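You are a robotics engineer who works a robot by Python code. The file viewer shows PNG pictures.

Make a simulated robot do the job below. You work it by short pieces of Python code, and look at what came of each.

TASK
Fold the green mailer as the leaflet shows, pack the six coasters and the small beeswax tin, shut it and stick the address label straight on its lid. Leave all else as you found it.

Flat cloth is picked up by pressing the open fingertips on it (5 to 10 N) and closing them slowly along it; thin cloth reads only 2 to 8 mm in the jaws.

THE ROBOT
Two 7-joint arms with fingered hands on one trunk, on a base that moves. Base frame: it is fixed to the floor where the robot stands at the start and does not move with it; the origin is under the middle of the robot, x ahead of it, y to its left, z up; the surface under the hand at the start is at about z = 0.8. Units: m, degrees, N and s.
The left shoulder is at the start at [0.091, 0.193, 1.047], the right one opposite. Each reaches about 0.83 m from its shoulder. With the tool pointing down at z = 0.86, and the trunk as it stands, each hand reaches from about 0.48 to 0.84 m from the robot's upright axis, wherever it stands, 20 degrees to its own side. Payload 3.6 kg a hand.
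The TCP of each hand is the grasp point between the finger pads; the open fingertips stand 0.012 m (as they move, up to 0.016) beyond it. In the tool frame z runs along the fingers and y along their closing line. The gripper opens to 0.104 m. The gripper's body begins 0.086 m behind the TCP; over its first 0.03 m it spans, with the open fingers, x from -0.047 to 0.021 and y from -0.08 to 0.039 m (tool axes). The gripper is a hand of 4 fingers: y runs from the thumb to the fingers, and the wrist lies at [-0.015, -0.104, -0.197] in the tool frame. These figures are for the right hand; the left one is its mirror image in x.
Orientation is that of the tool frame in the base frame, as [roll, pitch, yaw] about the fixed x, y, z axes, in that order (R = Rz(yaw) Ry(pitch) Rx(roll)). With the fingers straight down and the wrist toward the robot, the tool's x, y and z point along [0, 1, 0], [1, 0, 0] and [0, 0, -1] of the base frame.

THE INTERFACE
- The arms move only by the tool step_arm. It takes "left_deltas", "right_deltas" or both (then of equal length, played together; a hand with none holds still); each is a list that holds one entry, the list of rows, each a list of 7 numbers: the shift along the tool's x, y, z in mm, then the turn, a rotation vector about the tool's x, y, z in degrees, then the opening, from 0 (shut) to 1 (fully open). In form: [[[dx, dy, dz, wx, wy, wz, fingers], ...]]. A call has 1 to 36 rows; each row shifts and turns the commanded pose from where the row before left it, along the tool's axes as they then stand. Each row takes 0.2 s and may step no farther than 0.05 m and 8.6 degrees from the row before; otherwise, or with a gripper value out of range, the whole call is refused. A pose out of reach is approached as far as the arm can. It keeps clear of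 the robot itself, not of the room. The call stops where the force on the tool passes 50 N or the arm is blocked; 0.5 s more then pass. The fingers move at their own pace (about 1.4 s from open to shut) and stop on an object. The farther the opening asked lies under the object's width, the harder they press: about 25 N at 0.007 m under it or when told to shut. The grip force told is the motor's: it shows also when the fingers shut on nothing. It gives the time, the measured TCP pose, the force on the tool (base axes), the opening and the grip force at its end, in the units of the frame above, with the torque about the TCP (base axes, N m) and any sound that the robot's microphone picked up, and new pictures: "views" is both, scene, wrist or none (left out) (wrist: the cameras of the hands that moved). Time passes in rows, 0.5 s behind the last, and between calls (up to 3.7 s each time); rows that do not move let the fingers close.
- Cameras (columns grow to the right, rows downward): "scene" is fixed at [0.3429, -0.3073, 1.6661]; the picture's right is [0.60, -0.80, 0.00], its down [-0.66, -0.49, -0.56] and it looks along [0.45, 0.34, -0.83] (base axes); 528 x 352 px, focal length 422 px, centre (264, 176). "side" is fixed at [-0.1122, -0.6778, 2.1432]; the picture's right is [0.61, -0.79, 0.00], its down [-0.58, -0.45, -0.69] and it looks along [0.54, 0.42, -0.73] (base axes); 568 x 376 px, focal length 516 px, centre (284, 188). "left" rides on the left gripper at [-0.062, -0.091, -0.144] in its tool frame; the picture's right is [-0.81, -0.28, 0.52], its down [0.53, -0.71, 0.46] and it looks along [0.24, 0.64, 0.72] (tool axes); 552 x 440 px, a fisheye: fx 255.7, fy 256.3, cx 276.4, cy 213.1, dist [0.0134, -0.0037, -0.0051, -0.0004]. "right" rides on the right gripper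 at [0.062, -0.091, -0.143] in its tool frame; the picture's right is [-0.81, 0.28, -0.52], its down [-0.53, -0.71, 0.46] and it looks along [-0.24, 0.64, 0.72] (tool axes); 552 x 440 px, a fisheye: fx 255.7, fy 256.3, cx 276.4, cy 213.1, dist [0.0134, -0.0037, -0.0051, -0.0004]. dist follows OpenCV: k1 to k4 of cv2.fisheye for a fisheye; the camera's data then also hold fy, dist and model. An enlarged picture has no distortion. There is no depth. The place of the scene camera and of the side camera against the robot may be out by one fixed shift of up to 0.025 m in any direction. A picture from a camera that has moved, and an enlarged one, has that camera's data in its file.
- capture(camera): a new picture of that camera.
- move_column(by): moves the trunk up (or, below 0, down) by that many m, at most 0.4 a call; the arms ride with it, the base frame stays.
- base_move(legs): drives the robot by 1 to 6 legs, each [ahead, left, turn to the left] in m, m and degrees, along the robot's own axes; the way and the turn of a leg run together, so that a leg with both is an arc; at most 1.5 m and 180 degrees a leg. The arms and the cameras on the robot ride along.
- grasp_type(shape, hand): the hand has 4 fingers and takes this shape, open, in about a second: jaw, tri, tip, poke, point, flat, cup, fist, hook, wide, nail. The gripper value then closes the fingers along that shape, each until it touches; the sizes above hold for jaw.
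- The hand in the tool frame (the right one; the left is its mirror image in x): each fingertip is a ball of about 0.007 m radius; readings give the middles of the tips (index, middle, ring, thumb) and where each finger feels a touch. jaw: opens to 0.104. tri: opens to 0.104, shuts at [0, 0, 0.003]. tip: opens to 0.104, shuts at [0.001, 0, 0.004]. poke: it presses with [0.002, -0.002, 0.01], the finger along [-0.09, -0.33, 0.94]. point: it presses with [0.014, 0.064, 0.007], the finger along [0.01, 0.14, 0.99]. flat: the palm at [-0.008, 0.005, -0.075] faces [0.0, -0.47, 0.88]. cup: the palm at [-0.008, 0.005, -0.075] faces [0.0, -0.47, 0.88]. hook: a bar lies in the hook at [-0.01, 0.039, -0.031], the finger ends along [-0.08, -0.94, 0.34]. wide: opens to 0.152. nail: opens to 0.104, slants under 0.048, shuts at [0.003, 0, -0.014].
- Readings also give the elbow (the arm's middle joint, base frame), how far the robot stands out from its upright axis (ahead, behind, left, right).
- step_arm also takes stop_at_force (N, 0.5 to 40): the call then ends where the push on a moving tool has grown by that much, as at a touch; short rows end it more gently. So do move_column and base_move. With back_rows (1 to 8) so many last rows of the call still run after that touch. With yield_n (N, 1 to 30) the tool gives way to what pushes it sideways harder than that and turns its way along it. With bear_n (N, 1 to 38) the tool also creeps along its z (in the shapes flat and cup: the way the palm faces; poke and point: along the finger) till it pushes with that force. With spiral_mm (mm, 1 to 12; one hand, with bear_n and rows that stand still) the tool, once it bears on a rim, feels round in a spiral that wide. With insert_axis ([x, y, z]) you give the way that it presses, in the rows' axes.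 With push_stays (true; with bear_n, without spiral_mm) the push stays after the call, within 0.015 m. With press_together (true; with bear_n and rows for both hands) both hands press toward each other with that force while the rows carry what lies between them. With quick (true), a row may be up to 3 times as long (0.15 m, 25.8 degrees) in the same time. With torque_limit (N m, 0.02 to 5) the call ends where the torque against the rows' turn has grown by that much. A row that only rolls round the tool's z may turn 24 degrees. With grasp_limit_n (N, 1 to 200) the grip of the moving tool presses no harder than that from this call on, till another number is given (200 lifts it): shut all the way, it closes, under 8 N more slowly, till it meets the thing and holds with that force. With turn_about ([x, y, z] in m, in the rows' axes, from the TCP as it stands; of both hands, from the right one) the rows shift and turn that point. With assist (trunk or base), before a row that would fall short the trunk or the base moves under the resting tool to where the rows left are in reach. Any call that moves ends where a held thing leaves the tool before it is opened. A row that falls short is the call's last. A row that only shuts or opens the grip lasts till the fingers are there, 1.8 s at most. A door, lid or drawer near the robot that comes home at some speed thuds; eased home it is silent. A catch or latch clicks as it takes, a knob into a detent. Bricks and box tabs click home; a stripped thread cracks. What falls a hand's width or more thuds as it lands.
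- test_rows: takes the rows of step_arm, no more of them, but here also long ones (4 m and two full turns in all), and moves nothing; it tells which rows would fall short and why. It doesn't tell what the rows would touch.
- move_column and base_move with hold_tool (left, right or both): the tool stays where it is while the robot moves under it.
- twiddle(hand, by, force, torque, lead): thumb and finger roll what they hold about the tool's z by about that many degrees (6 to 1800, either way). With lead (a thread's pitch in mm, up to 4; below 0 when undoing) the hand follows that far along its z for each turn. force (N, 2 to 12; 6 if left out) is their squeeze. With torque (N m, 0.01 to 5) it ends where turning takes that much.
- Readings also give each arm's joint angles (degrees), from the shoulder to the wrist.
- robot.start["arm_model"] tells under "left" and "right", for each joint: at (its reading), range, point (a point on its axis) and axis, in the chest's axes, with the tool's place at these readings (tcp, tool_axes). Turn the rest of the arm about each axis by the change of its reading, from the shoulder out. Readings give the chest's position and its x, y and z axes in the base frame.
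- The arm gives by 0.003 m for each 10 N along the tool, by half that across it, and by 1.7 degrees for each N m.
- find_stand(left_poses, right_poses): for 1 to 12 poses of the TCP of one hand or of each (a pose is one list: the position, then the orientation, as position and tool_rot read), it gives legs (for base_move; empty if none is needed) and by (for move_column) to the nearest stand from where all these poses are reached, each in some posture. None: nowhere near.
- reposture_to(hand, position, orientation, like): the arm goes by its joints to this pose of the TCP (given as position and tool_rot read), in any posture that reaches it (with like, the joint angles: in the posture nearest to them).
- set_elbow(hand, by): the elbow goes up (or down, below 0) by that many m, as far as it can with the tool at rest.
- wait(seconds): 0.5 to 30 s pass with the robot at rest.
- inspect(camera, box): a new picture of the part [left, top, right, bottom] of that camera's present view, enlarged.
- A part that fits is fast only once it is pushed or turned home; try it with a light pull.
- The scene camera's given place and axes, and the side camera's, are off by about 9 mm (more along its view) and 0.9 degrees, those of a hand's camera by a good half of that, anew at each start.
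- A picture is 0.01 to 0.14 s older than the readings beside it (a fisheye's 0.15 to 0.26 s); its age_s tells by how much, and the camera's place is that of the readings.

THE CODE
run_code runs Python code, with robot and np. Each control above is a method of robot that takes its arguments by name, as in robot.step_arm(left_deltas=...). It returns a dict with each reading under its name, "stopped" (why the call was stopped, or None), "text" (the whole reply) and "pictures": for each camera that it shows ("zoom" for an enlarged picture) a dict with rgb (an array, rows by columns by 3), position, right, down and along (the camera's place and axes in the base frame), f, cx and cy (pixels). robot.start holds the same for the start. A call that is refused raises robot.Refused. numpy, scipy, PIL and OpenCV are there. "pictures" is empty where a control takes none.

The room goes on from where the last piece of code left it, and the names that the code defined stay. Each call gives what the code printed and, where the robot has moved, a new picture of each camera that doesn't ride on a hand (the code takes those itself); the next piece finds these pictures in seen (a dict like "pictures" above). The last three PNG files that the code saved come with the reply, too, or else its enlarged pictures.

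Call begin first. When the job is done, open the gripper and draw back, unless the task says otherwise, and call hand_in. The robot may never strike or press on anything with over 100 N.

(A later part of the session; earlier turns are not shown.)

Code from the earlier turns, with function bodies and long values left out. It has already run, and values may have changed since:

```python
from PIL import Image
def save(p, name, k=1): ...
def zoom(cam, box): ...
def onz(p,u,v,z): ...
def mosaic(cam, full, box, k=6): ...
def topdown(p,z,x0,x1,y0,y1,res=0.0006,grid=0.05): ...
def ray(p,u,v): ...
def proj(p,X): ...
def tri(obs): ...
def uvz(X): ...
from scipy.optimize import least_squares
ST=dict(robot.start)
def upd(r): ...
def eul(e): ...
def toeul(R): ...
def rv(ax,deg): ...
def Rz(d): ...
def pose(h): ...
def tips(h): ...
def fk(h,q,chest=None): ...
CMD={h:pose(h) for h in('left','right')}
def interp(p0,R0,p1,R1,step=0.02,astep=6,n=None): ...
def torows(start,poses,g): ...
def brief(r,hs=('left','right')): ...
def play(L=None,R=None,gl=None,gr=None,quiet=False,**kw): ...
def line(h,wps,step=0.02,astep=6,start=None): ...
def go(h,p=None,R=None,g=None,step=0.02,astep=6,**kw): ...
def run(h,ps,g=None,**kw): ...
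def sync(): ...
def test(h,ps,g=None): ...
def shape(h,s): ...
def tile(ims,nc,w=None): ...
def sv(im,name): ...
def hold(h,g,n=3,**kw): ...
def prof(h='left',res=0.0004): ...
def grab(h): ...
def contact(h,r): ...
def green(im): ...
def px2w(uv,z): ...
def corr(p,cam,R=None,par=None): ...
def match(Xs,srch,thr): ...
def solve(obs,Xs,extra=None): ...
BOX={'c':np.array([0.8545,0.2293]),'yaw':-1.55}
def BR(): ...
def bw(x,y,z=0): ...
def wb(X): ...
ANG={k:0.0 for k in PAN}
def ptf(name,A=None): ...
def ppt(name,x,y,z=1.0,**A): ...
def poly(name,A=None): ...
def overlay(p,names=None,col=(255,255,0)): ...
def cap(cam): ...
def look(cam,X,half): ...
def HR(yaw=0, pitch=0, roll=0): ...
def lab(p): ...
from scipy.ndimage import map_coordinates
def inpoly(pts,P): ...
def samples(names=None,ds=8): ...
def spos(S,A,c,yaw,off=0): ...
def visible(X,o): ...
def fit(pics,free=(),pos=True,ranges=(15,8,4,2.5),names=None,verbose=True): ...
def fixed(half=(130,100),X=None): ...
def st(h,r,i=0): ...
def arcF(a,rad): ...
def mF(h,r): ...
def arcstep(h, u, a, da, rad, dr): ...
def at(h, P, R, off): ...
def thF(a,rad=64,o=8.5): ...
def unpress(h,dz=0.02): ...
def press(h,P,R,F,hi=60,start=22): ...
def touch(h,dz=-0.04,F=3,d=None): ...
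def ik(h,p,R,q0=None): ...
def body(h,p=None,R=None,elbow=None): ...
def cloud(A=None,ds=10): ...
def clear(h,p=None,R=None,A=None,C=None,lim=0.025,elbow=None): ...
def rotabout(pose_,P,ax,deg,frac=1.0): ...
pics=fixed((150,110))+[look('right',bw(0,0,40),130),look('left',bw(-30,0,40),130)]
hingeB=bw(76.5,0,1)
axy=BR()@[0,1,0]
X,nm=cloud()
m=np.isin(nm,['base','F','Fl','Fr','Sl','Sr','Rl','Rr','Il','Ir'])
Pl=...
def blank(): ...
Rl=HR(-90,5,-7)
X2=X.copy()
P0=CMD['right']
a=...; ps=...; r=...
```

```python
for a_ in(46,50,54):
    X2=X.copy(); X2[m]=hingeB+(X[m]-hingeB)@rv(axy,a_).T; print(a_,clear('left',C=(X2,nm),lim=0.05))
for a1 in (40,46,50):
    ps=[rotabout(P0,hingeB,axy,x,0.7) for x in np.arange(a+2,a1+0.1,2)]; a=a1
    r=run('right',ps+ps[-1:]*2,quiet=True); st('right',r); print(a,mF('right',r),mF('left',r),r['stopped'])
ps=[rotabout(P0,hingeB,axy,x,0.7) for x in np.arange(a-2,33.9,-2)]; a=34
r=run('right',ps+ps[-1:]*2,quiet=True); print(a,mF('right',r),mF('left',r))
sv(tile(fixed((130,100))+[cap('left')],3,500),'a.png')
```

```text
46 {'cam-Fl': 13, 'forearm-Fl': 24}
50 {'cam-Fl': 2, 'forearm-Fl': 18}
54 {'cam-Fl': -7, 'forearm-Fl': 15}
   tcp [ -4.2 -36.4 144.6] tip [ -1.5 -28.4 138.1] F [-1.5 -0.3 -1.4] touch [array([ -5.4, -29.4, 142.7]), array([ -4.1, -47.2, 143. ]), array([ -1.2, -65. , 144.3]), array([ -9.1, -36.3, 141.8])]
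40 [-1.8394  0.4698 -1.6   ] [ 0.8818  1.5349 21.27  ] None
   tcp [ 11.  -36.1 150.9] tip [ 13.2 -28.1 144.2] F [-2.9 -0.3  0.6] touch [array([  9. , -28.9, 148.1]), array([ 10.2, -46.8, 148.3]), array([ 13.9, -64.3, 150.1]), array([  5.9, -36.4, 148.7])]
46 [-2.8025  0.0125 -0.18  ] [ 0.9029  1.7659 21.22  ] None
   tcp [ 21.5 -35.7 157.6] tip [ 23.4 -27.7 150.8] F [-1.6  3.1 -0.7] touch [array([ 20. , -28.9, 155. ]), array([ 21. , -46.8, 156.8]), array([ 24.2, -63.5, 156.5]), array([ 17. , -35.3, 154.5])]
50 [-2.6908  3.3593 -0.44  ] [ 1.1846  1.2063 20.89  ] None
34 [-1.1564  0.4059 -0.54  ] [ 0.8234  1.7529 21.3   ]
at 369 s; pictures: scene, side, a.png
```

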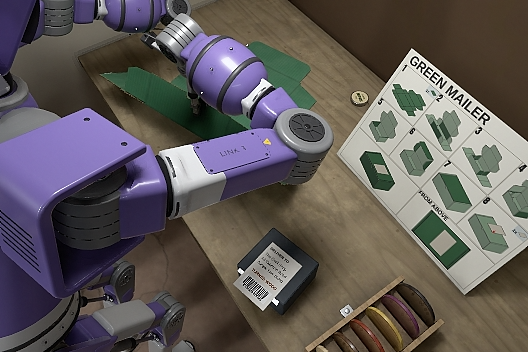

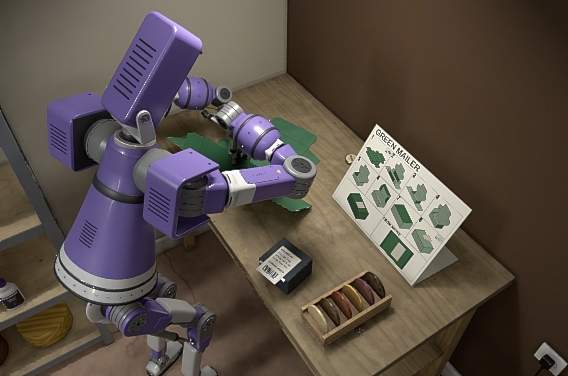

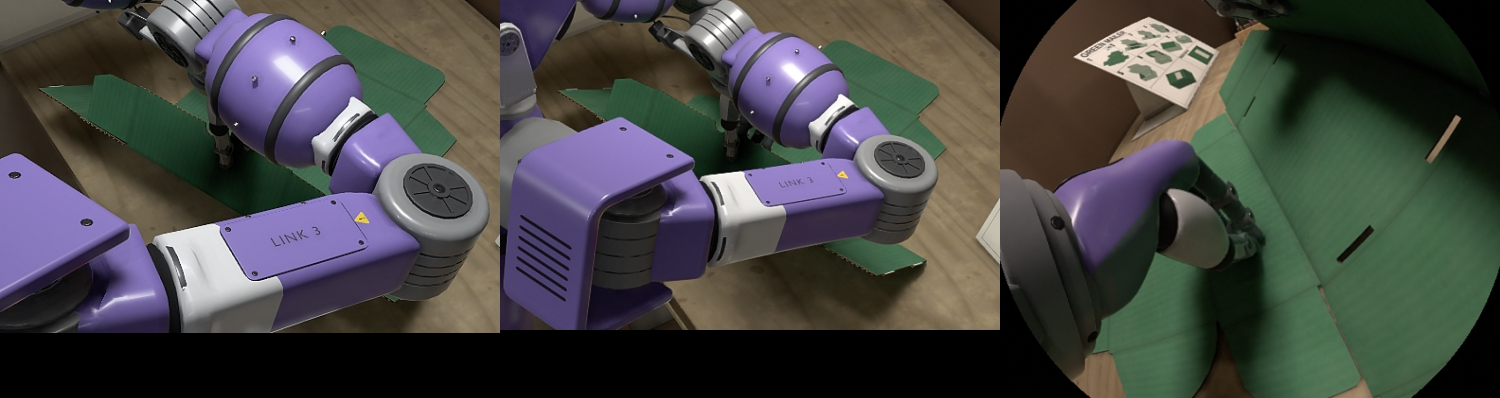

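```python
unpress('left',0.02); p,R=CMD['left']
r=run('left',line('left',[(p+[0.01,0.03,0.08],None),(p+[0.0,0.16,0.20],HR(-60,5))]),quiet=True); print(ST['left_elbow'])
ps=[rotabout(P0,hingeB,axy,x,0.7) for x in np.arange(a-2,-0.1,-2)]
r=run('right',ps+ps[-1:]*2,quiet=True); st('right',r); print(mF('right',r))
ANG['B']=30
pics=fixed((130,100),bw(60,0,60))+[look('right',bw(100,0,40),130),look('left',bw(100,0,40),130)]; fit(pics,['F','B','lid'],ranges=(25,15,8,4,2.5))
sv(tile([overlay(p) for p in pics],4,380),'a.png')
```

```text
[0.5979, 0.6644, 1.2325]
   tcp [-74.3 -36.1  59.5] tip [-70.4 -31.6  56.2] F [0.1 1.3 3.5] touch [array([-73.6, -31.9,  56. ]), array([-74.6, -46.1,  56.1]), array([-74.9, -63. ,  59.5]), array([-77.5, -37.3,  55.2])]
[0.3179 0.3224 2.64  ]
fit {'c': array([0.8067, 0.2302]), 'yaw': -2.3623306103303916} {'F': 89.7, 'B': 19.0, 'lid': 15.9} n 648 inl 414
at 377 s; pictures: scene, side, a.png
```

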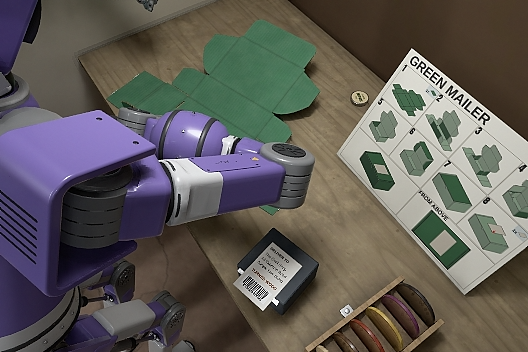

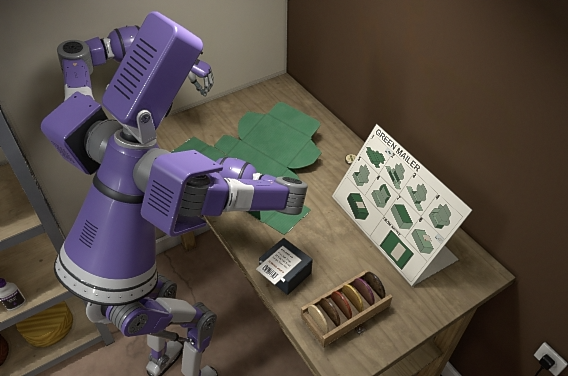

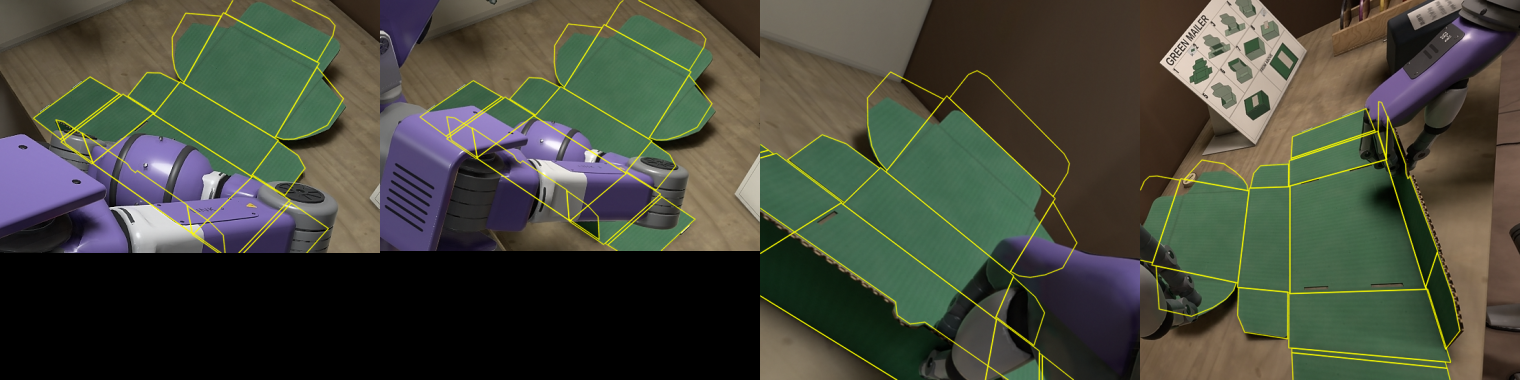

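```python
ANG['B']=20; ANG['lid']=-1; fit(pics,['F','B','lid','T'])
hold('right',0.45,4); p,R=CMD['right']; go('right',p+[0,0,0.07],quiet=True)
Rr=HR(35,2)
go('right',bw(-20,-235,120),Rr,g=1.0,quiet=True)
r=press('right',bw(-5,-235,0),Rr,18,40); st('right',r); print(ST['right_elbow'],clear('right',A={'B':126,'lid':12},lim=0.04))
shape('left','hook'); upd(robot.wait(seconds=1)); print(ST['left_fingertips']); HK=np.array(ST['left_fingertips'][1])
pics=fixed((130,100),bw(60,0,60))+[look('right',bw(100,0,40),130),look('left',bw(100,0,40),130)]; fit(pics,['F','B','lid','T'])
sv(tile([overlay(p) for p in pics],4,380),'a.png')
print(ppt('T',382,0))
q=None
for a,yw,pt in[(18,0,15),(18,0,25),(50,0,15),(90,0,15),(115,0,15),(136,0,15),(136,-30,15),(136,-30,0),(136,-50,10)]:
    P=bw(76.5+283*np.cos(np.radians(a)),20,283*np.sin(np.radians(a))); R=HR(yw,pt); p=at('left',P,R,HK); q,e=ik('left',p,R,q); print(a,yw,pt,q.round(),round(e,1),fk('left',q)[2][3])
```

```text
fit {'c': array([0.8064, 0.2302]), 'yaw': -2.429054244283529} {'F': 89.9, 'B': 18.9, 'lid': -1.3, 'T': 1.0} n 889 inl 566
   tcp [  -6.8 -232.6   11. ] tip [  36.9 -195.7   10.3] F [-2.4 -2.4 17.5] touch [None, array([  50.6, -205.8,    3. ]), None, array([ -56.7, -267.3,    1.6])]
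[0.5471, -0.2682, 1.1475] {'palm-Wr': 30}
[[-0.007, 0.0333, -0.0168], [0.01, 0.0367, -0.0112], [0.0273, 0.0313, -0.0163], [-0.0501, 0.0479, -0.0408]]
fit {'c': array([0.8036, 0.2321]), 'yaw': -3.1800173089056076} {'F': 89.0, 'B': 17.1, 'lid': -1.2, 'T': 1.6} n 1168 inl 643
[369.2127   0.      88.3812]
18 0 15 [ 100.    4. -100.   42.   38.  -37.   67.] 0.1 [0.7343 0.3968 1.1211]
18 0 25 [ 96.   7. -98.  48.  13. -37.  86.] 0.0 [0.7273 0.412  1.0992]
50 0 15 [113.  23. -95.  88.  38. -64.  76.] 0.0 [0.7298 0.4994 1.1902]
90 0 15 [120.  34. -91. 132.  43. -93.  94.] 0.0 [0.706  0.5524 1.2314]
115 0 15 [ 117.   22.  -89.  144.   52. -115.  111.] 30.1 [0.7316 0.4941 1.2164]
136 0 15 [ 129.  -12. -114.  144.   68. -115.  158.] 57.1 [0.7259 0.3124 1.2679]
136 -30 15 [ 154.   40. -147.  144.   36.  -24.   93.] 91.1 [0.6396 0.591  1.3443]
136 -30 0 [ 170.   14. -145.  144.   67.  -23.   95.] 61.9 [0.6266 0.464  1.4426]
136 -50 10 [ 152.   56. -147.  144.   67.  -16.   35.] 55.9 [0.5937 0.6533 1.2995]
at 393 s; pictures: scene, side, a.png
```

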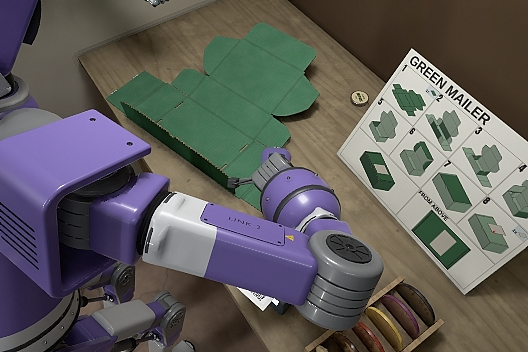

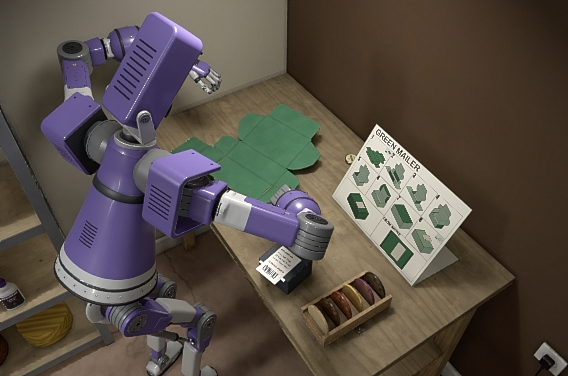

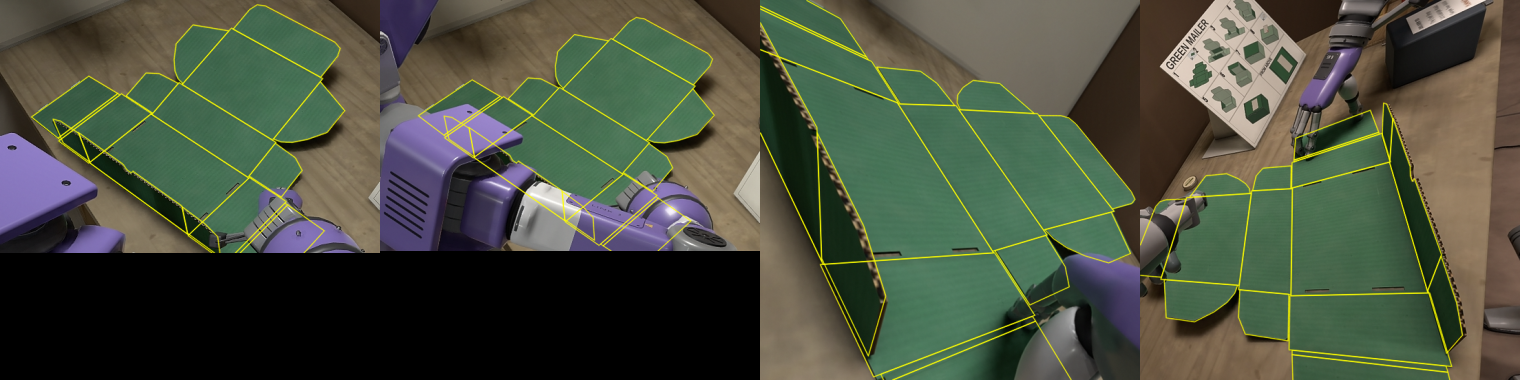

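```python
Rl=HR(0,10); yh=20
def hk(a,rad,R=None): 
    R=Rl if R is None else R
    return at('left',bw(76.5+rad*np.cos(np.radians(a)),yh,1+rad*np.sin(np.radians(a))),R,HK),R
E=ppt('T',382,0); print(E)
def hp(x,z): return at('left',bw(x,yh,z),Rl,HK)
wps=[(hp(E[0]-40,E[2]+110),Rl),(hp(E[0]+20,E[2]+25),Rl),(hp(E[0]+22,E[2]-20),Rl)]
print(test('left',line('left',wps,1,90)))
r=run('left',line('left',wps,0.015),quiet=True); print(ST['left_elbow'],wb(tips('left')))
r=go('left',hp(E[0]-10,E[2]-24),step=0.004,quiet=True); st('left',r,1)
ims=[look('scene',bw(*E),50)]
t=wb(tips('left')[1]); a=np.degrees(np.arctan2(t[2]-1,t[0]-76.5)); rad0=np.hypot(t[2]-1,t[0]-76.5); print(a,rad0)
radf=lambda x: float(np.interp(x,[13,25,50,70],[289,288,283,281]))
for a1 in(30,50):
    ps=[hk(x,radf(x)) for x in np.arange(a+1.5,a1+0.1,1.5)]; a=a1
    r=run('left',ps+ps[-1:]*2,quiet=True); st('left',r,1); print(mF('left',r),mF('right',r))
    ims.append(look('scene',tips('left')[1],50))
sv(tile(ims,3,450),'a.png')
```

```text
[369.2127   0.      88.3812]
left hand would fall short: row 2, 3 (row 2: the arm is stretched; short by 0.029 m and 0.0 degrees; the last pose is in reach with the trunk moved by -0.1 m; with assist the robot looks for a place from which the rows are in reach)
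left fingertips at the last pose, as now bent (base frame): [[1.188, 0.212, 0.873], [1.194, 0.23, 0.867], [1.189, 0.248, 0.871], [1.197, 0.17, 0.899]]
[0.7335, 0.3254, 1.1512] [[365.5822   2.0449 141.7394]
 [369.9682  19.0196 136.7853]
 [363.8311  36.3504 140.8399]
 [375.6275 -41.0483 167.9853]]
   tcp [327.3  10.2  80.4] tip [361.5  20.1  97.8] F [0.5 0.1 0.2] touch []
18.770096385460892 300.9741094748046
   tcp [295.   10.8 122.8] tip [329.1  20.9 140.2] F [ 0.2 -0.3  0.1] touch []
[-0.1498  0.172   0.28  ] [-1.0301 -2.1905 16.73  ]
   tcp [226.5   8.4 197.8] tip [260.6  18.5 215.3] F [-0.1 -0.2 -0.4] touch []
[-0.4887  0.3234 -0.1   ] [-0.6152 -2.4479 18.38  ]
at 408 s; pictures: scene, side, a.png
```

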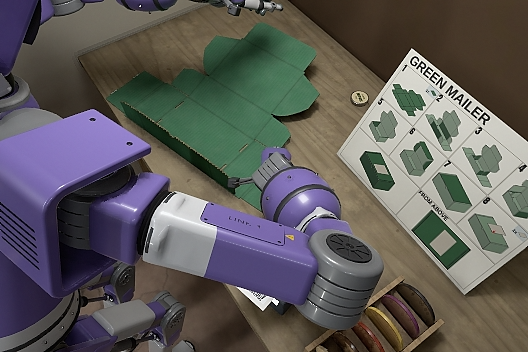

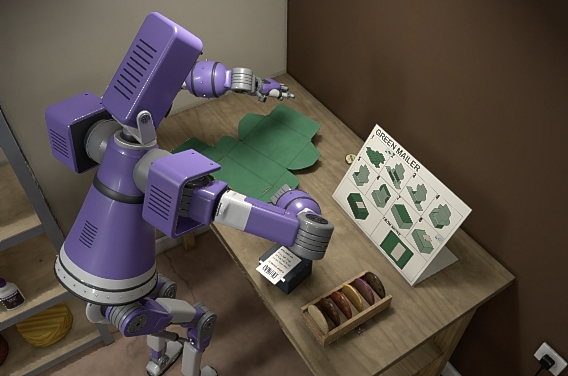

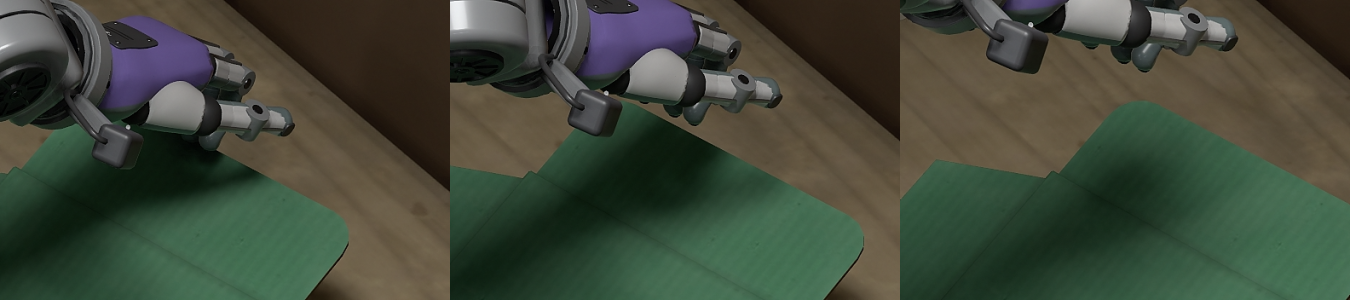

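```python
class Halt(Exception): pass
def run(h,ps,g=None,ok=False,**kw):
    r=play(L=ps,gl=g,**kw) if h=='left' else play(R=ps,gr=g,**kw)
    if not ok and 'stop_at_force' not in kw and (r['stopped'] or 'short' in r['text']):
        brief(r,[h]); raise Halt('stopped/short')
    return r
def go(h,p=None,R=None,g=None,step=0.02,astep=6,quiet=True,**kw): return run(h,line(h,[(p,R)],step,astep),g,quiet=quiet,**kw)
def via(h,wps,step=0.02,astep=6,g=None,check=True,**kw):
    if check:
        t=test(h,line(h,wps,0.08,25)[:36])
        if 'every row' not in t: print(t); raise Halt('test')
    return run(h,line(h,wps,step,astep),g,quiet=True,**kw)
r=upd(robot.move_column(by=-0.10,hold_tool='both')); sync(); brief(r); print(ST['chest position'],ST['left_elbow'],ST['right_elbow'])
Rl=HR(0,14)
wps=[(hp(E[0]-10,E[2]+70),Rl),(hp(E[0]+17,E[2]+20),Rl),(hp(E[0]+18,E[2]-18),Rl)]
print(test('left',line('left',wps,1,90))); blank()
```

```text
left p [1.0296, 0.228, 0.9994] e [170.1, -0.4, 87.3] F [-0.7, 0.1, 0.1] w 0.04 gf 0.1 q [120.5, 20.8, -74.5, 87.3, 46.4, -81.5, 60.0]
  right p [0.7901, -0.0012, 0.8125] e [177.9, 0.1, 122.4] F [0.1, -2.7, 15.3] w 0.0938 gf 0.0 q [107.4, 81.9, -97.3, 135.0, 50.3, -41.8, 35.6]
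  >> ['right_still pressing with: 18', 'right_touch: [-, [-0.0099, 0.0606, 0.0113], -, [0.0037, -0.0663, 0.0063]]']
[0.4352, 0.2095, 1.1167] [0.7537, 0.4843, 1.1033] [0.5274, -0.2868, 1.0815]
every row is in reach
left fingertips at the last pose, as now bent (base frame): [[1.186, 0.212, 0.876], [1.193, 0.23, 0.871], [1.187, 0.249, 0.874], [1.193, 0.17, 0.903]]
at 412 s; pictures: scene, side, a.png
```

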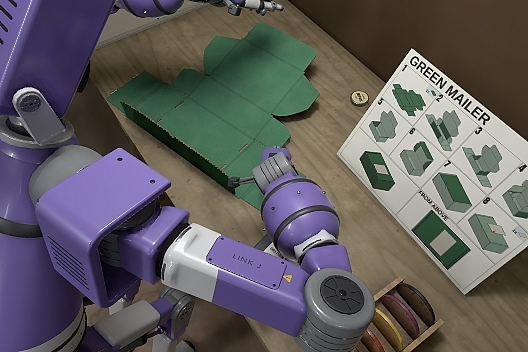

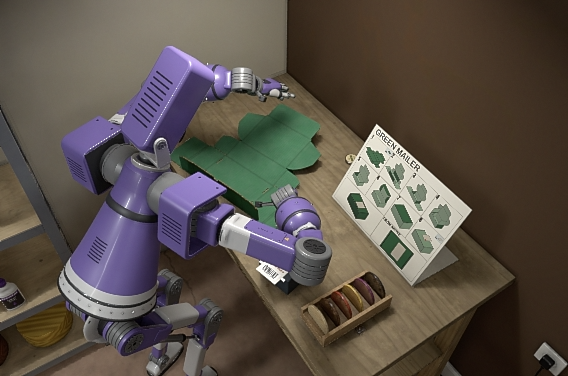

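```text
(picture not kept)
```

```python
fit(fixed((130,100),bw(60,0,60))+[look('right',bw(100,0,40),130)],['B','lid','T']); E=ppt('T',382,0)
wps=[(hp(E[0]-10,E[2]+70),Rl),(hp(E[0]+17,E[2]+20),Rl),(hp(E[0]+18,E[2]-18),Rl)]
r=via('left',wps,0.012); print(wb(tips('left')))
r=go('left',hp(E[0]-9,E[2]-23),step=0.004); st('left',r,1)
ims=[look('scene',bw(*E),50)]
t=wb(tips('left')[1]); a=np.degrees(np.arctan2(t[2]-1,t[0]-76.5)); rad0=np.hypot(t[2]-1,t[0]-76.5); print(a,rad0)
for a1 in(30,50):
    ps=[hk(x,radf(x)) for x in np.arange(a+1.5,a1+0.1,1.5)]; a=a1
    r=run('left',ps+ps[-1:]*2,quiet=True); st('left',r,1); print(mF('left',r),mF('right',r))
    ims.append(look('scene',tips('left')[1],50))
sv(tile(ims,3,450),'a.png')
```

```text
fit {'c': array([0.8026, 0.2319]), 'yaw': -3.05128968157593} {'B': 16.0, 'lid': 0.1, 'T': 0.6} n 996 inl 638
[[384.7493   1.6268  71.7704]
 [389.431   18.6066  67.1134]
 [383.0153  35.9297  70.7479]
 [393.0913 -41.4482  98.6354]]
   tcp [329.5  12.   43.1] tip [362.5  22.   62.7] F [5.5 2.3 1.5] touch [array([366.6,   2.7,  85.3]), None, array([366.1,  42.6,  84.7]), array([367.4, -38.3,  86.9])]
12.181788698040112 292.5669862169685
   tcp [296.4  11.2 118.9] tip [329.5  21.1 138.5] F [ 1.4 -0.  -0.4] touch [array([332.4,   1.5, 160.6]), None, array([331.4,  41.5, 160.5]), array([332.1, -38. , 162.3])]
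[ 0.8516 -0.1949  0.28  ] [-2.6455 -2.0337 18.7   ]
   tcp [228.   10.5 195. ] tip [261.   20.4 214.6] F [ 1.5 -0.3 -0.7] touch [array([250.7,   1.5, 224.1]), None, None, None]
[ 0.4143 -0.2583 -0.14  ] [-1.777  -1.6069 17.72  ]
at 430 s; pictures: scene, side, a.png
```

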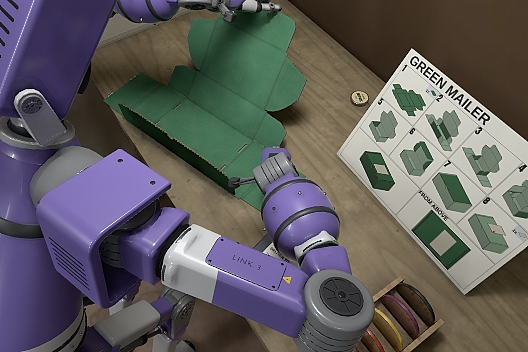

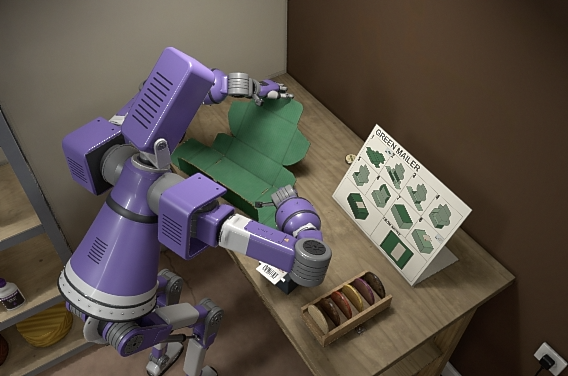

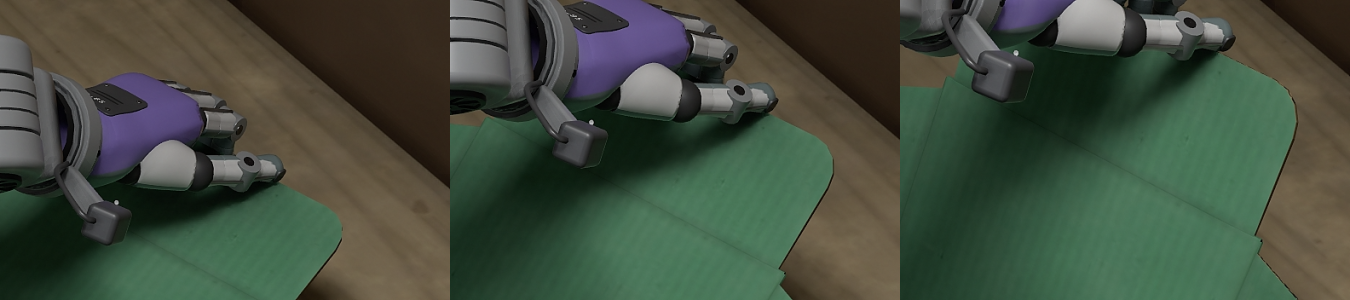

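```python
ps=[hk(x,radf(x)) for x in np.arange(a+1.5,80.1,1.5)]; a=80
r=run('left',ps+ps[-1:]*2,quiet=True); st('left',r,1); print(mF('left',r),mF('right',r))
r=upd(robot.move_column(by=0.12,hold_tool='both')); sync(); print(r['stopped'],ST['chest position'],ST['left_elbow'],ST['right_elbow'])
r=upd(robot.base_move(legs=[[0,-0.08,0],[-0.09,0,0]],hold_tool='both')); sync(); print(r['stopped'],ST['robot x, y, heading'],ST['left_elbow'],ST['right_elbow'])
r=upd(robot.move_column(by=0.07,hold_tool='both')); sync(); brief(r); print(ST['chest position'],ST['left_elbow'],ST['right_elbow'])
ANG['B']=76; ANG['lid']=8; ANG['T']=2
pics=fixed((130,100),bw(40,0,120))+[look('right',bw(70,0,100),130),look('left',bw(40,0,40),130)]; fit(pics,['F','B','lid','T'],ranges=(25,15,8,4,2.5))
sv(tile([overlay(p) for p in pics],4,380),'a.png')
ps=[hk(x,281) for x in np.arange(84,140.1,4)]; print(test('left',ps))
q=None
for p,R in ps[::3]: q,e=ik('left',p,R,q); print(q.round(),round(e,1),fk('left',q)[2][3])
```

```text
tcp [ 91.7  12.1 256.7] tip [124.7  21.9 276.3] F [ 1.  -0.  -0.1] touch [None, None, array([112.6,  39.6, 279.7]), None]
[ 0.6403 -0.1762  0.2   ] [-0.5188 -2.2909 18.27  ]
None [0.4091, 0.2101, 1.2339] [0.7025, 0.5473, 1.1929] [0.5522, -0.2628, 1.1607]
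None [0.2834, 0.1276, 0.5] [0.5894, 0.5029, 1.1947] [0.5512, -0.2779, 1.1434]
  left p [0.8942, 0.2387, 1.0568] e [166.4, 0.0, 86.7] F [1.3, 0.2, -0.3] w 0.0396 gf 0.0 q [88.6, 35.3, -87.9, 90.5, 35.0, -58.1, 67.0]
  right p [0.7895, -0.0007, 0.8121] e [177.8, -0.2, 122.5] F [-0.6, -1.8, 20.7] w 0.0945 gf 0.0 q [76.6, 36.7, -111.3, 77.5, 39.3, -17.8, 49.0]
  >> ['left_touch: [-, -, [0.0261, 0.0246, -0.0179], -]', 'right_still pressing with: 18', 'right_touch: [-, [-0.0111, 0.0609, 0.0119], -, [0.003, -0.0661, 0.0071]]']
[0.2745, 0.1302, 1.3046] [0.5609, 0.4816, 1.2492] [0.5424, -0.2289, 1.1874]
fit {'c': array([0.7978, 0.2332]), 'yaw': -2.110744851195661} {'F': 88.2, 'B': 77.8, 'lid': 6.5, 'T': 1.8} n 1477 inl 908
every row is in reach
left fingertips at the last pose, as now bent (base frame): [[0.655, 0.241, 0.987], [0.661, 0.259, 0.982], [0.655, 0.277, 0.985], [0.662, 0.2, 1.014]]
[ 89.  38. -88.  97.  34. -61.  70.] 0.0 [0.5496 0.4951 1.2505]
[ 87.  44. -88. 112.  30. -69.  76.] 0.0 [0.5291 0.5218 1.2481]
[ 84.  49. -89. 125.  25. -75.  82.] 0.0 [0.5098 0.5404 1.2395]
[ 79.  52. -92. 134.  17. -80.  87.] 0.0 [0.4923 0.5518 1.2237]
[ 72.  53. -97. 140.   6. -83.  92.] 0.0 [0.4755 0.5569 1.2009]
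at 448 s; pictures: scene, side, a.png
```

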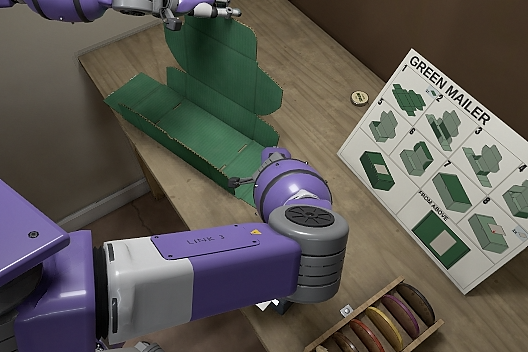

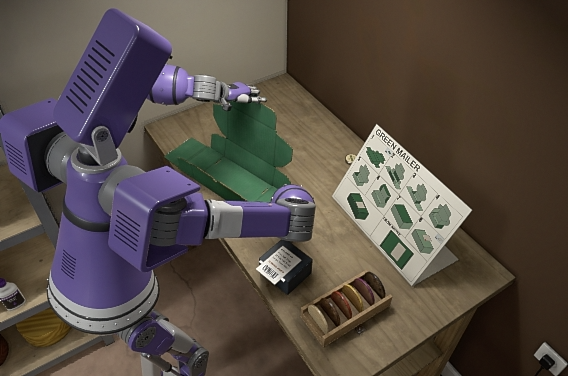

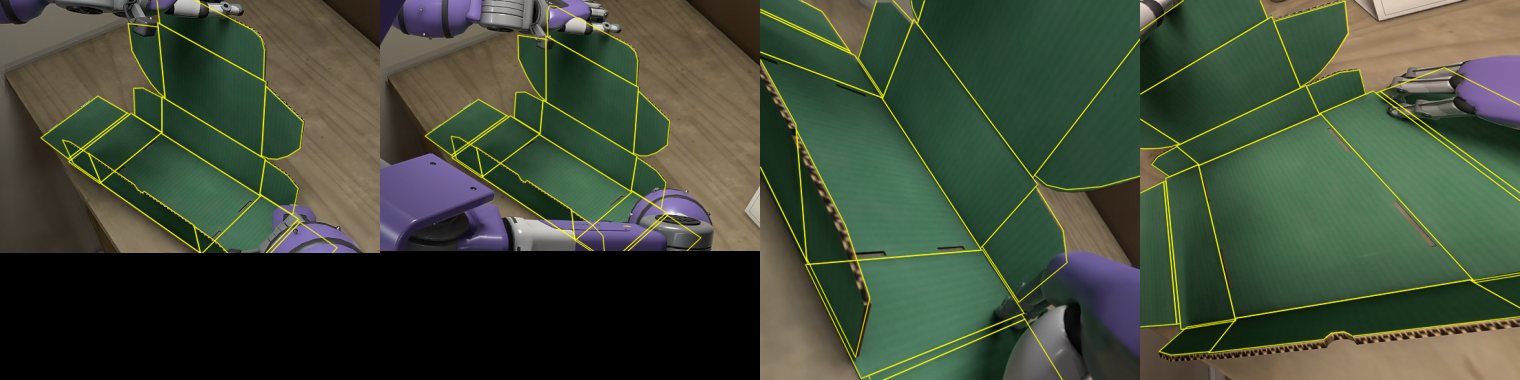

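```python
t=wb(tips('left')[1]); a=np.degrees(np.arctan2(t[2]-1,t[0]-76.5)); print(a,np.hypot(t[2]-1,t[0]-76.5))
def views(X=None): 
    X=bw(20,0,80) if X is None else X
    return fixed((130,100),X)+[look('right',X,130),look('left',X,130)]
ims=[]
for a1 in(100,115,125):
    ps=[hk(x,282) for x in np.linspace(a,a1,int((a1-a)/1.5)+1)[1:]]; ANG['B']+=a1-a; a=a1
    r=run('left',ps+ps[-1:]*2,quiet=True); st('left',r,1); print(mF('left',r),mF('right',r))
    pics=views(); fit(pics,['B','lid','T'])
sv(tile([overlay(p) for p in pics],4,380),'a.png')
```

```text
79.09124451451258 279.5675182810261
   tcp [ -5.5  10.6 258.4] tip [ 27.5  19.9 278.3] F [1.1 0.4 0.1] touch [None, None, array([ 15.8,  37.8, 279.4]), None]
[ 0.4601  0.0069 -0.24  ] [-0.0865 -1.184  17.09  ]
fit {'c': array([0.7981, 0.235 ]), 'yaw': -2.1771536759539156} {'B': 99.0, 'lid': 5.0, 'T': 4.0} n 1585 inl 851
   tcp [-76.2  12.2 236.9] tip [-43.2  21.6 256.8] F [-0.1 -0.5  0. ] touch [None, None, array([-55.2,  39.3, 257.1]), None]
[ 0.0676 -0.1976  0.09  ] [-1.2183 -1.6475 17.88  ]
fit {'c': array([0.7982, 0.2359]), 'yaw': -2.076114053683448} {'B': 113.1, 'lid': 6.1, 'T': 2.7} n 1797 inl 909
   tcp [-118.1   12.8  210.8] tip [-85.   22.1 230.7] F [ 1.  -0.4  0.5] touch [None, None, array([-93.6,  43.6, 225.8]), None]
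[0.481  0.2576 0.78  ] [-0.3796 -1.6749 17.6   ]
fit {'c': array([0.7979, 0.2363]), 'yaw': -2.073426796760515} {'B': 121.0, 'lid': 12.9, 'T': -9.9} n 1597 inl 949
at 463 s; pictures: scene, side, a.png
```

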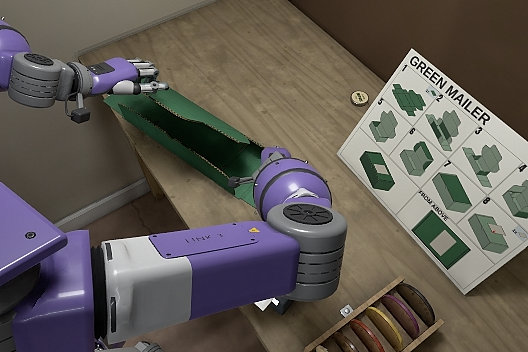

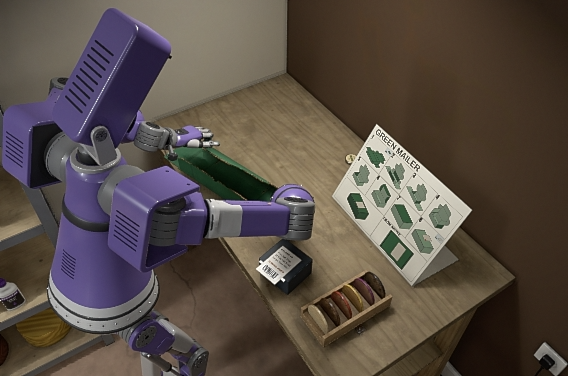

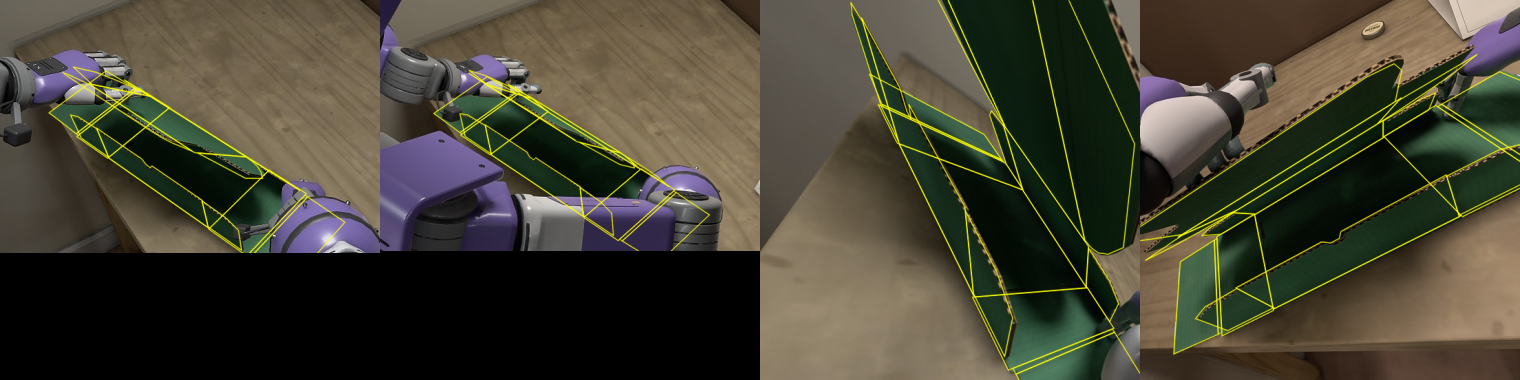

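```python
ps=[hk(x,283) for x in np.linspace(a,129,4)[1:]]; a=129
r=run('left',ps+ps[-1:]*3,quiet=True); st('left',r,1)
ps=[hk(x,282) for x in np.linspace(a,74,30)[1:]]; a=74
r=run('left',ps+ps[-1:]*5,quiet=True); st('left',r,1)
ANG.update(B=85,lid=0,T=0); pics=views(); fit(pics,['F','B','lid','T'],ranges=(25,15,8,4,2.5))
sv(tile([overlay(p) for p in pics],4,380),'a.png')
```

```text
tcp [-133.9   12.6  200.8] tip [-100.8   21.9  220.7] F [ 0.1 -0.2  0.1] touch [None, None, array([-109.5,   43.8,  216. ]), None]
   tcp [121.7  12.8 255.1] tip [154.7  22.1 274.9] F [-0.7 -0.4  0. ] touch []
fit {'c': array([0.7975, 0.2341]), 'yaw': -2.1319519783669914} {'F': 87.0, 'B': 98.5, 'lid': -16.3, 'T': 48.2} n 1421 inl 740
at 474 s; pictures: scene, side, a.png
```

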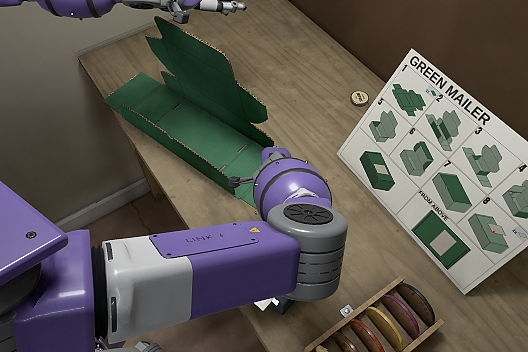

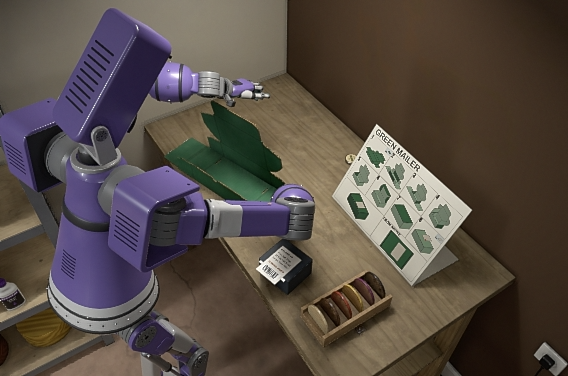

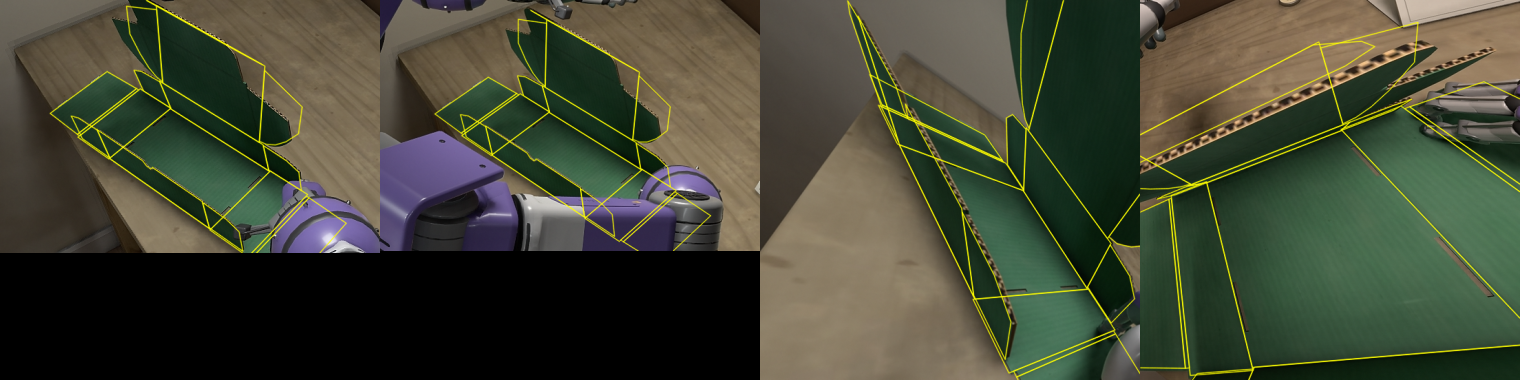

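```python
ANG.update(B=98,lid=2,T=0); fit(pics,['F','B','lid','T'])
E=ppt('T',382,0); print(E)
# over the top to the front side
wps=[(hp(150,345),Rl),(hp(E[0]-65,345),Rl),(hp(E[0]-60,275),Rl)]
r=via('left',wps,0.015); print(clear('left'))
# knuckle point of the middle finger in the tool frame
KN=np.array([0.01,0.074,-0.045])
def kn(a,rad=288): return at('left',bw(76.5+rad*np.cos(np.radians(a)),yh,1+rad*np.sin(np.radians(a))),Rl2,KN),Rl2
Rl2=HR(0,14)
r=go('left',kn(104)[0],step=0.008); st('left',r,1)
ps=[kn(x) for x in np.arange(102,79.9,-2)]
r=run('left',ps+ps[-1:]*3,quiet=True); st('left',r,1); print(mF('left',r))
ANG.update(B=82,lid=-1); fit(views(),['B','lid','T'])
ps=[kn(x) for x in np.arange(82,104.1,2)]
r=run('left',ps+ps[-1:]*5,quiet=True); st('left',r,1)
ANG.update(B=90,lid=1,T=0); pics=views(); fit(pics,['F','B','lid','T'])
sv(tile([overlay(p) for p in pics],4,380),'a.png')
```

```text
fit {'c': array([0.7974, 0.2311]), 'yaw': -2.145667132141583} {'F': 87.0, 'B': 98.6, 'lid': 3.1, 'T': -4.1} n 1540 inl 814
[ 24.3357   0.     301.8601]
{}
   tcp [-53.6  11.4 217.2] tip [-20.6  20.7 237.1] F [ 0.4  0.6 -0.5] touch []
   tcp [ 66.1  10.7 222.7] tip [ 98.9  20.6 242.7] F [-0.3 -0.   0.6] touch []
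[0.1384 0.0452 0.07  ]
fit {'c': array([0.7975, 0.233 ]), 'yaw': -2.0409678721299125} {'B': 81.1, 'lid': -1.6, 'T': 1.6} n 1368 inl 866
   tcp [-53.9  11.3 217.9] tip [-21.1  21.1 237.9] F [-0.3 -0.3 -0.2] touch []
fit {'c': array([0.7974, 0.234 ]), 'yaw': -2.1589678061328823} {'F': 86.4, 'B': 83.5, 'lid': 5.1, 'T': 33.9} n 1442 inl 979
at 492 s; pictures: scene, side, a.png
```

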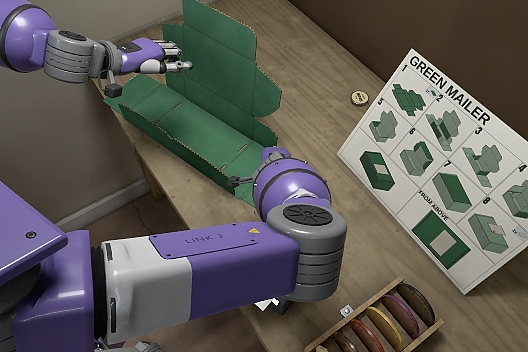

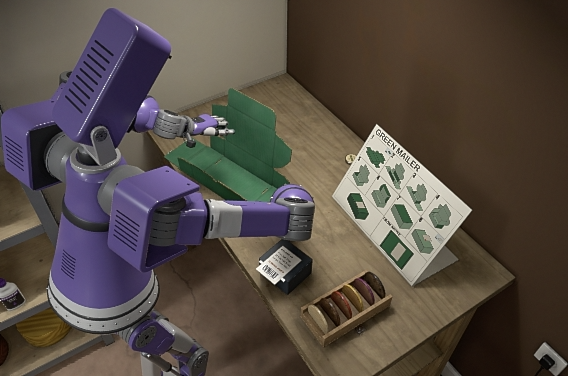

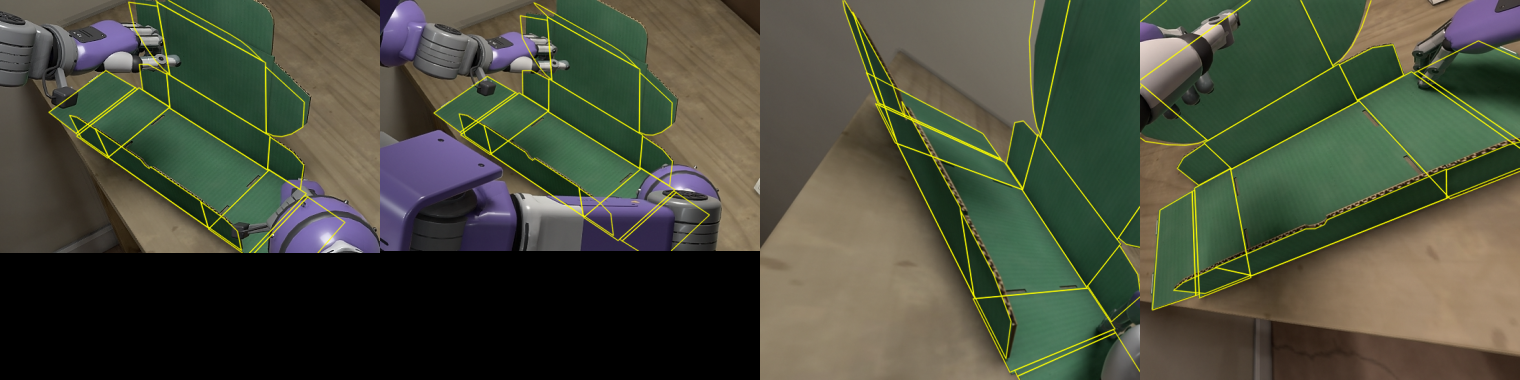

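```python
import inspect as _i
def fit(pics,free=(),pos=True,ranges=(12,7,4,2.5),names=None,verbose=True,prior=0.15):
    S=samples(names); xi=None
    for rg in ranges:
        X=spos(S,ANG,BOX['c'],BOX['yaw']); X2=spos(S,ANG,BOX['c'],BOX['yaw'],1.0); D=[]
        for p in pics:
            uv=proj(p,X); t=proj(p,X2)-uv; t/=np.linalg.norm(t,axis=1)[:,None]+1e-9; nr=np.c_[-t[:,1],t[:,0]]
            sc=p['f']/np.linalg.norm(X-p['position'],axis=1)/1000
            s=np.linspace(-rg,rg,41); Q=uv[:,None]+nr[:,None]*(s[None,:,None]*sc[:,None,None]); H,W=p['rgb'].shape[:2]
            ok=visible(X,p['position'])&(Q.min((1,2))>1)&(Q[...,0].max(1)<W-2)&(Q[...,1].max(1)<H-2)
            L=lab(p); dl=nr[:,None]*np.maximum(1.5,0.8*sc)[:,None,None]
            g=lambda Q:np.stack([map_coordinates(L[...,c],[Q[...,1],Q[...,0]],order=1) for c in(0,1)],-1)
            a,b=g(Q+dl),g(Q-dl); G=np.linalg.norm(a-b,axis=-1)*(np.maximum(a[...,1],b[...,1])>0.55)
            j=G.argmax(1); ok&=(G.max(1)>0.12)&(j>0)&(j<40)
            D.append((p,ok,Q[np.arange(len(S)),j][ok],nr[ok],sc[ok]))
        x0=np.array(([BOX['c'][0]*1000,BOX['c'][1]*1000,BOX['yaw']] if pos else [])+[ANG[k] for k in free])
        if xi is None: xi=x0.copy()
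        def un(x):
            c,y=((x[:2]/1000,x[2]) if pos else (BOX['c'],BOX['yaw'])); A=dict(ANG); A.update(zip(free,x[3 if pos else 0:])); return A,c,y
        fs=max(0.7,rg/4)
        def f(x):
            X=spos(S,*un(x)); e=np.concatenate([((proj(p,X[ok])-q)*nr).sum(1)/sc for p,ok,q,nr,sc in D])
            return np.concatenate([np.sign(e)*fs*np.sqrt(np.log1p((e/fs)**2)),(x-xi)*prior*fs])
        s=least_squares(f,x0,max_nfev=15)
        A,c,y=un(s.x); ANG.update(A); BOX['c']=np.array(c); BOX['yaw']=float(y)
    if verbose: print('fit',BOX['c'],round(BOX['yaw'],2),{k:round(float(ANG[k]),1) for k in free},'n',len(s.fun),'inl',int((abs(s.fun)<0.75).sum()))
ANG.update(B=83,lid=0,T=0); fit(pics,['F','B','lid','T'])
go('left',bw(-60,200,200),HR(-50,10)); unpress('right'); go('right',bw(-20,-235,130))
shape('left','point')
r=upd(robot.base_move(legs=[[0.07,0.04,0]],hold_tool='both')); r=upd(robot.move_column(by=-0.07,hold_tool='both')); sync(); print(ST['robot x, y, heading'],ST['chest position'],ST['left_elbow'],ST['right_elbow'])
PT=np.array(ST['left_fingertips'][0]); print(PT)
def earpath(h,name,angs,yaws,pitch=20,zc=24,rad=57,off=8.5,tip=None):
    s=1 if name[1]=='l' else -1; sx=-1 if name[0]=='F' else 1; out=[]
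    for a,yw in zip(angs,yaws):
        P=ppt(name,sx*(76.5+zc),s*(117.8+rad),1-off,**{name:a,name[0]:89}); R=HR(yw,pitch)
        out.append((at(h,bw(*P),R,tip),R))
    return out
angs=np.array([-8,30,60,90,130]); 
for nm_,yw in(('Fl',[-55,-65,-75,-85,-90]),('Bl',[-70,-68,-65,-62,-58])):
    q=None
    for a,(p,R) in zip(angs,earpath('left',nm_,angs,yw,tip=PT)):
        q,e=ik('left',p,R,q); el=fk('left',q)[2][3]; print(nm_,a,q.round(),round(e,1),el,clear('left',p,R,A={nm_:max(a,0)},elbow=el,lim=0.02))
print(clear('right',bw(-8,-35,12),HR(72,2),lim=0.03)); blank()
```

```text
fit [0.7973 0.2329] -2.17 {'F': 86.4, 'B': 83.3, 'lid': -0.9, 'T': 1.4} n 1629 inl 1077
[0.3457, 0.1727, 0.4] [0.3882, 0.1695, 1.2324] [0.4148, 0.6789, 1.223] [0.5314, -0.3057, 1.2024]
[-0.0135  0.0621 -0.0014]
Fl -8 [  13.   81.  -37.  102.  164.  -28. -119.] 0.3 [0.4149 0.6678 1.1555] {}
Fl 30 [  35.   72.  -46.   89.  143.  -45. -104.] 0.0 [0.4478 0.6519 1.1129] {}
Fl 60 [  49.   62.  -50.   78.  133.  -59. -101.] 0.0 [0.4916 0.6287 1.0841] {}
Fl 90 [  58.   54.  -54.   69.  127.  -69. -102.] 0.0 [0.5342 0.6012 1.0682] {}
Fl 130 [  60.   51.  -56.   72.  125.  -69. -100.] 0.0 [0.5453 0.5904 1.0618] {}
Bl -8 [  74.   43.  -67.   37.  139.  -70. -107.] 0.2 [0.6041 0.5556 1.0788] {}
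Bl 30 [  67.   54.  -66.   58.  141.  -59. -103.] 0.0 [0.5541 0.6004 1.0856] {}
Bl 60 [ 62.  61. -66.  73. 142. -48. -99.] 0.0 [0.5227 0.6222 1.095 ] {}
Bl 90 [ 59.  64. -68.  84. 142. -38. -96.] 0.0 [0.508  0.6311 1.1008] {}
Bl 130 [ 61.  63. -72.  91. 137. -26. -87.] 0.0 [0.5133 0.6285 1.0997] {}
{}
at 507 s; pictures: scene, side, a.png
```

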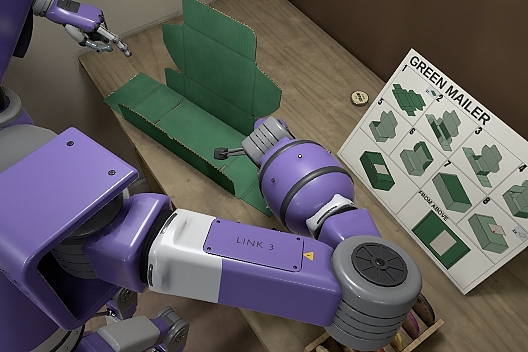

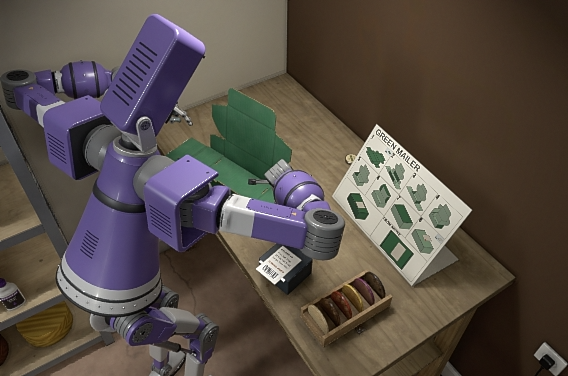

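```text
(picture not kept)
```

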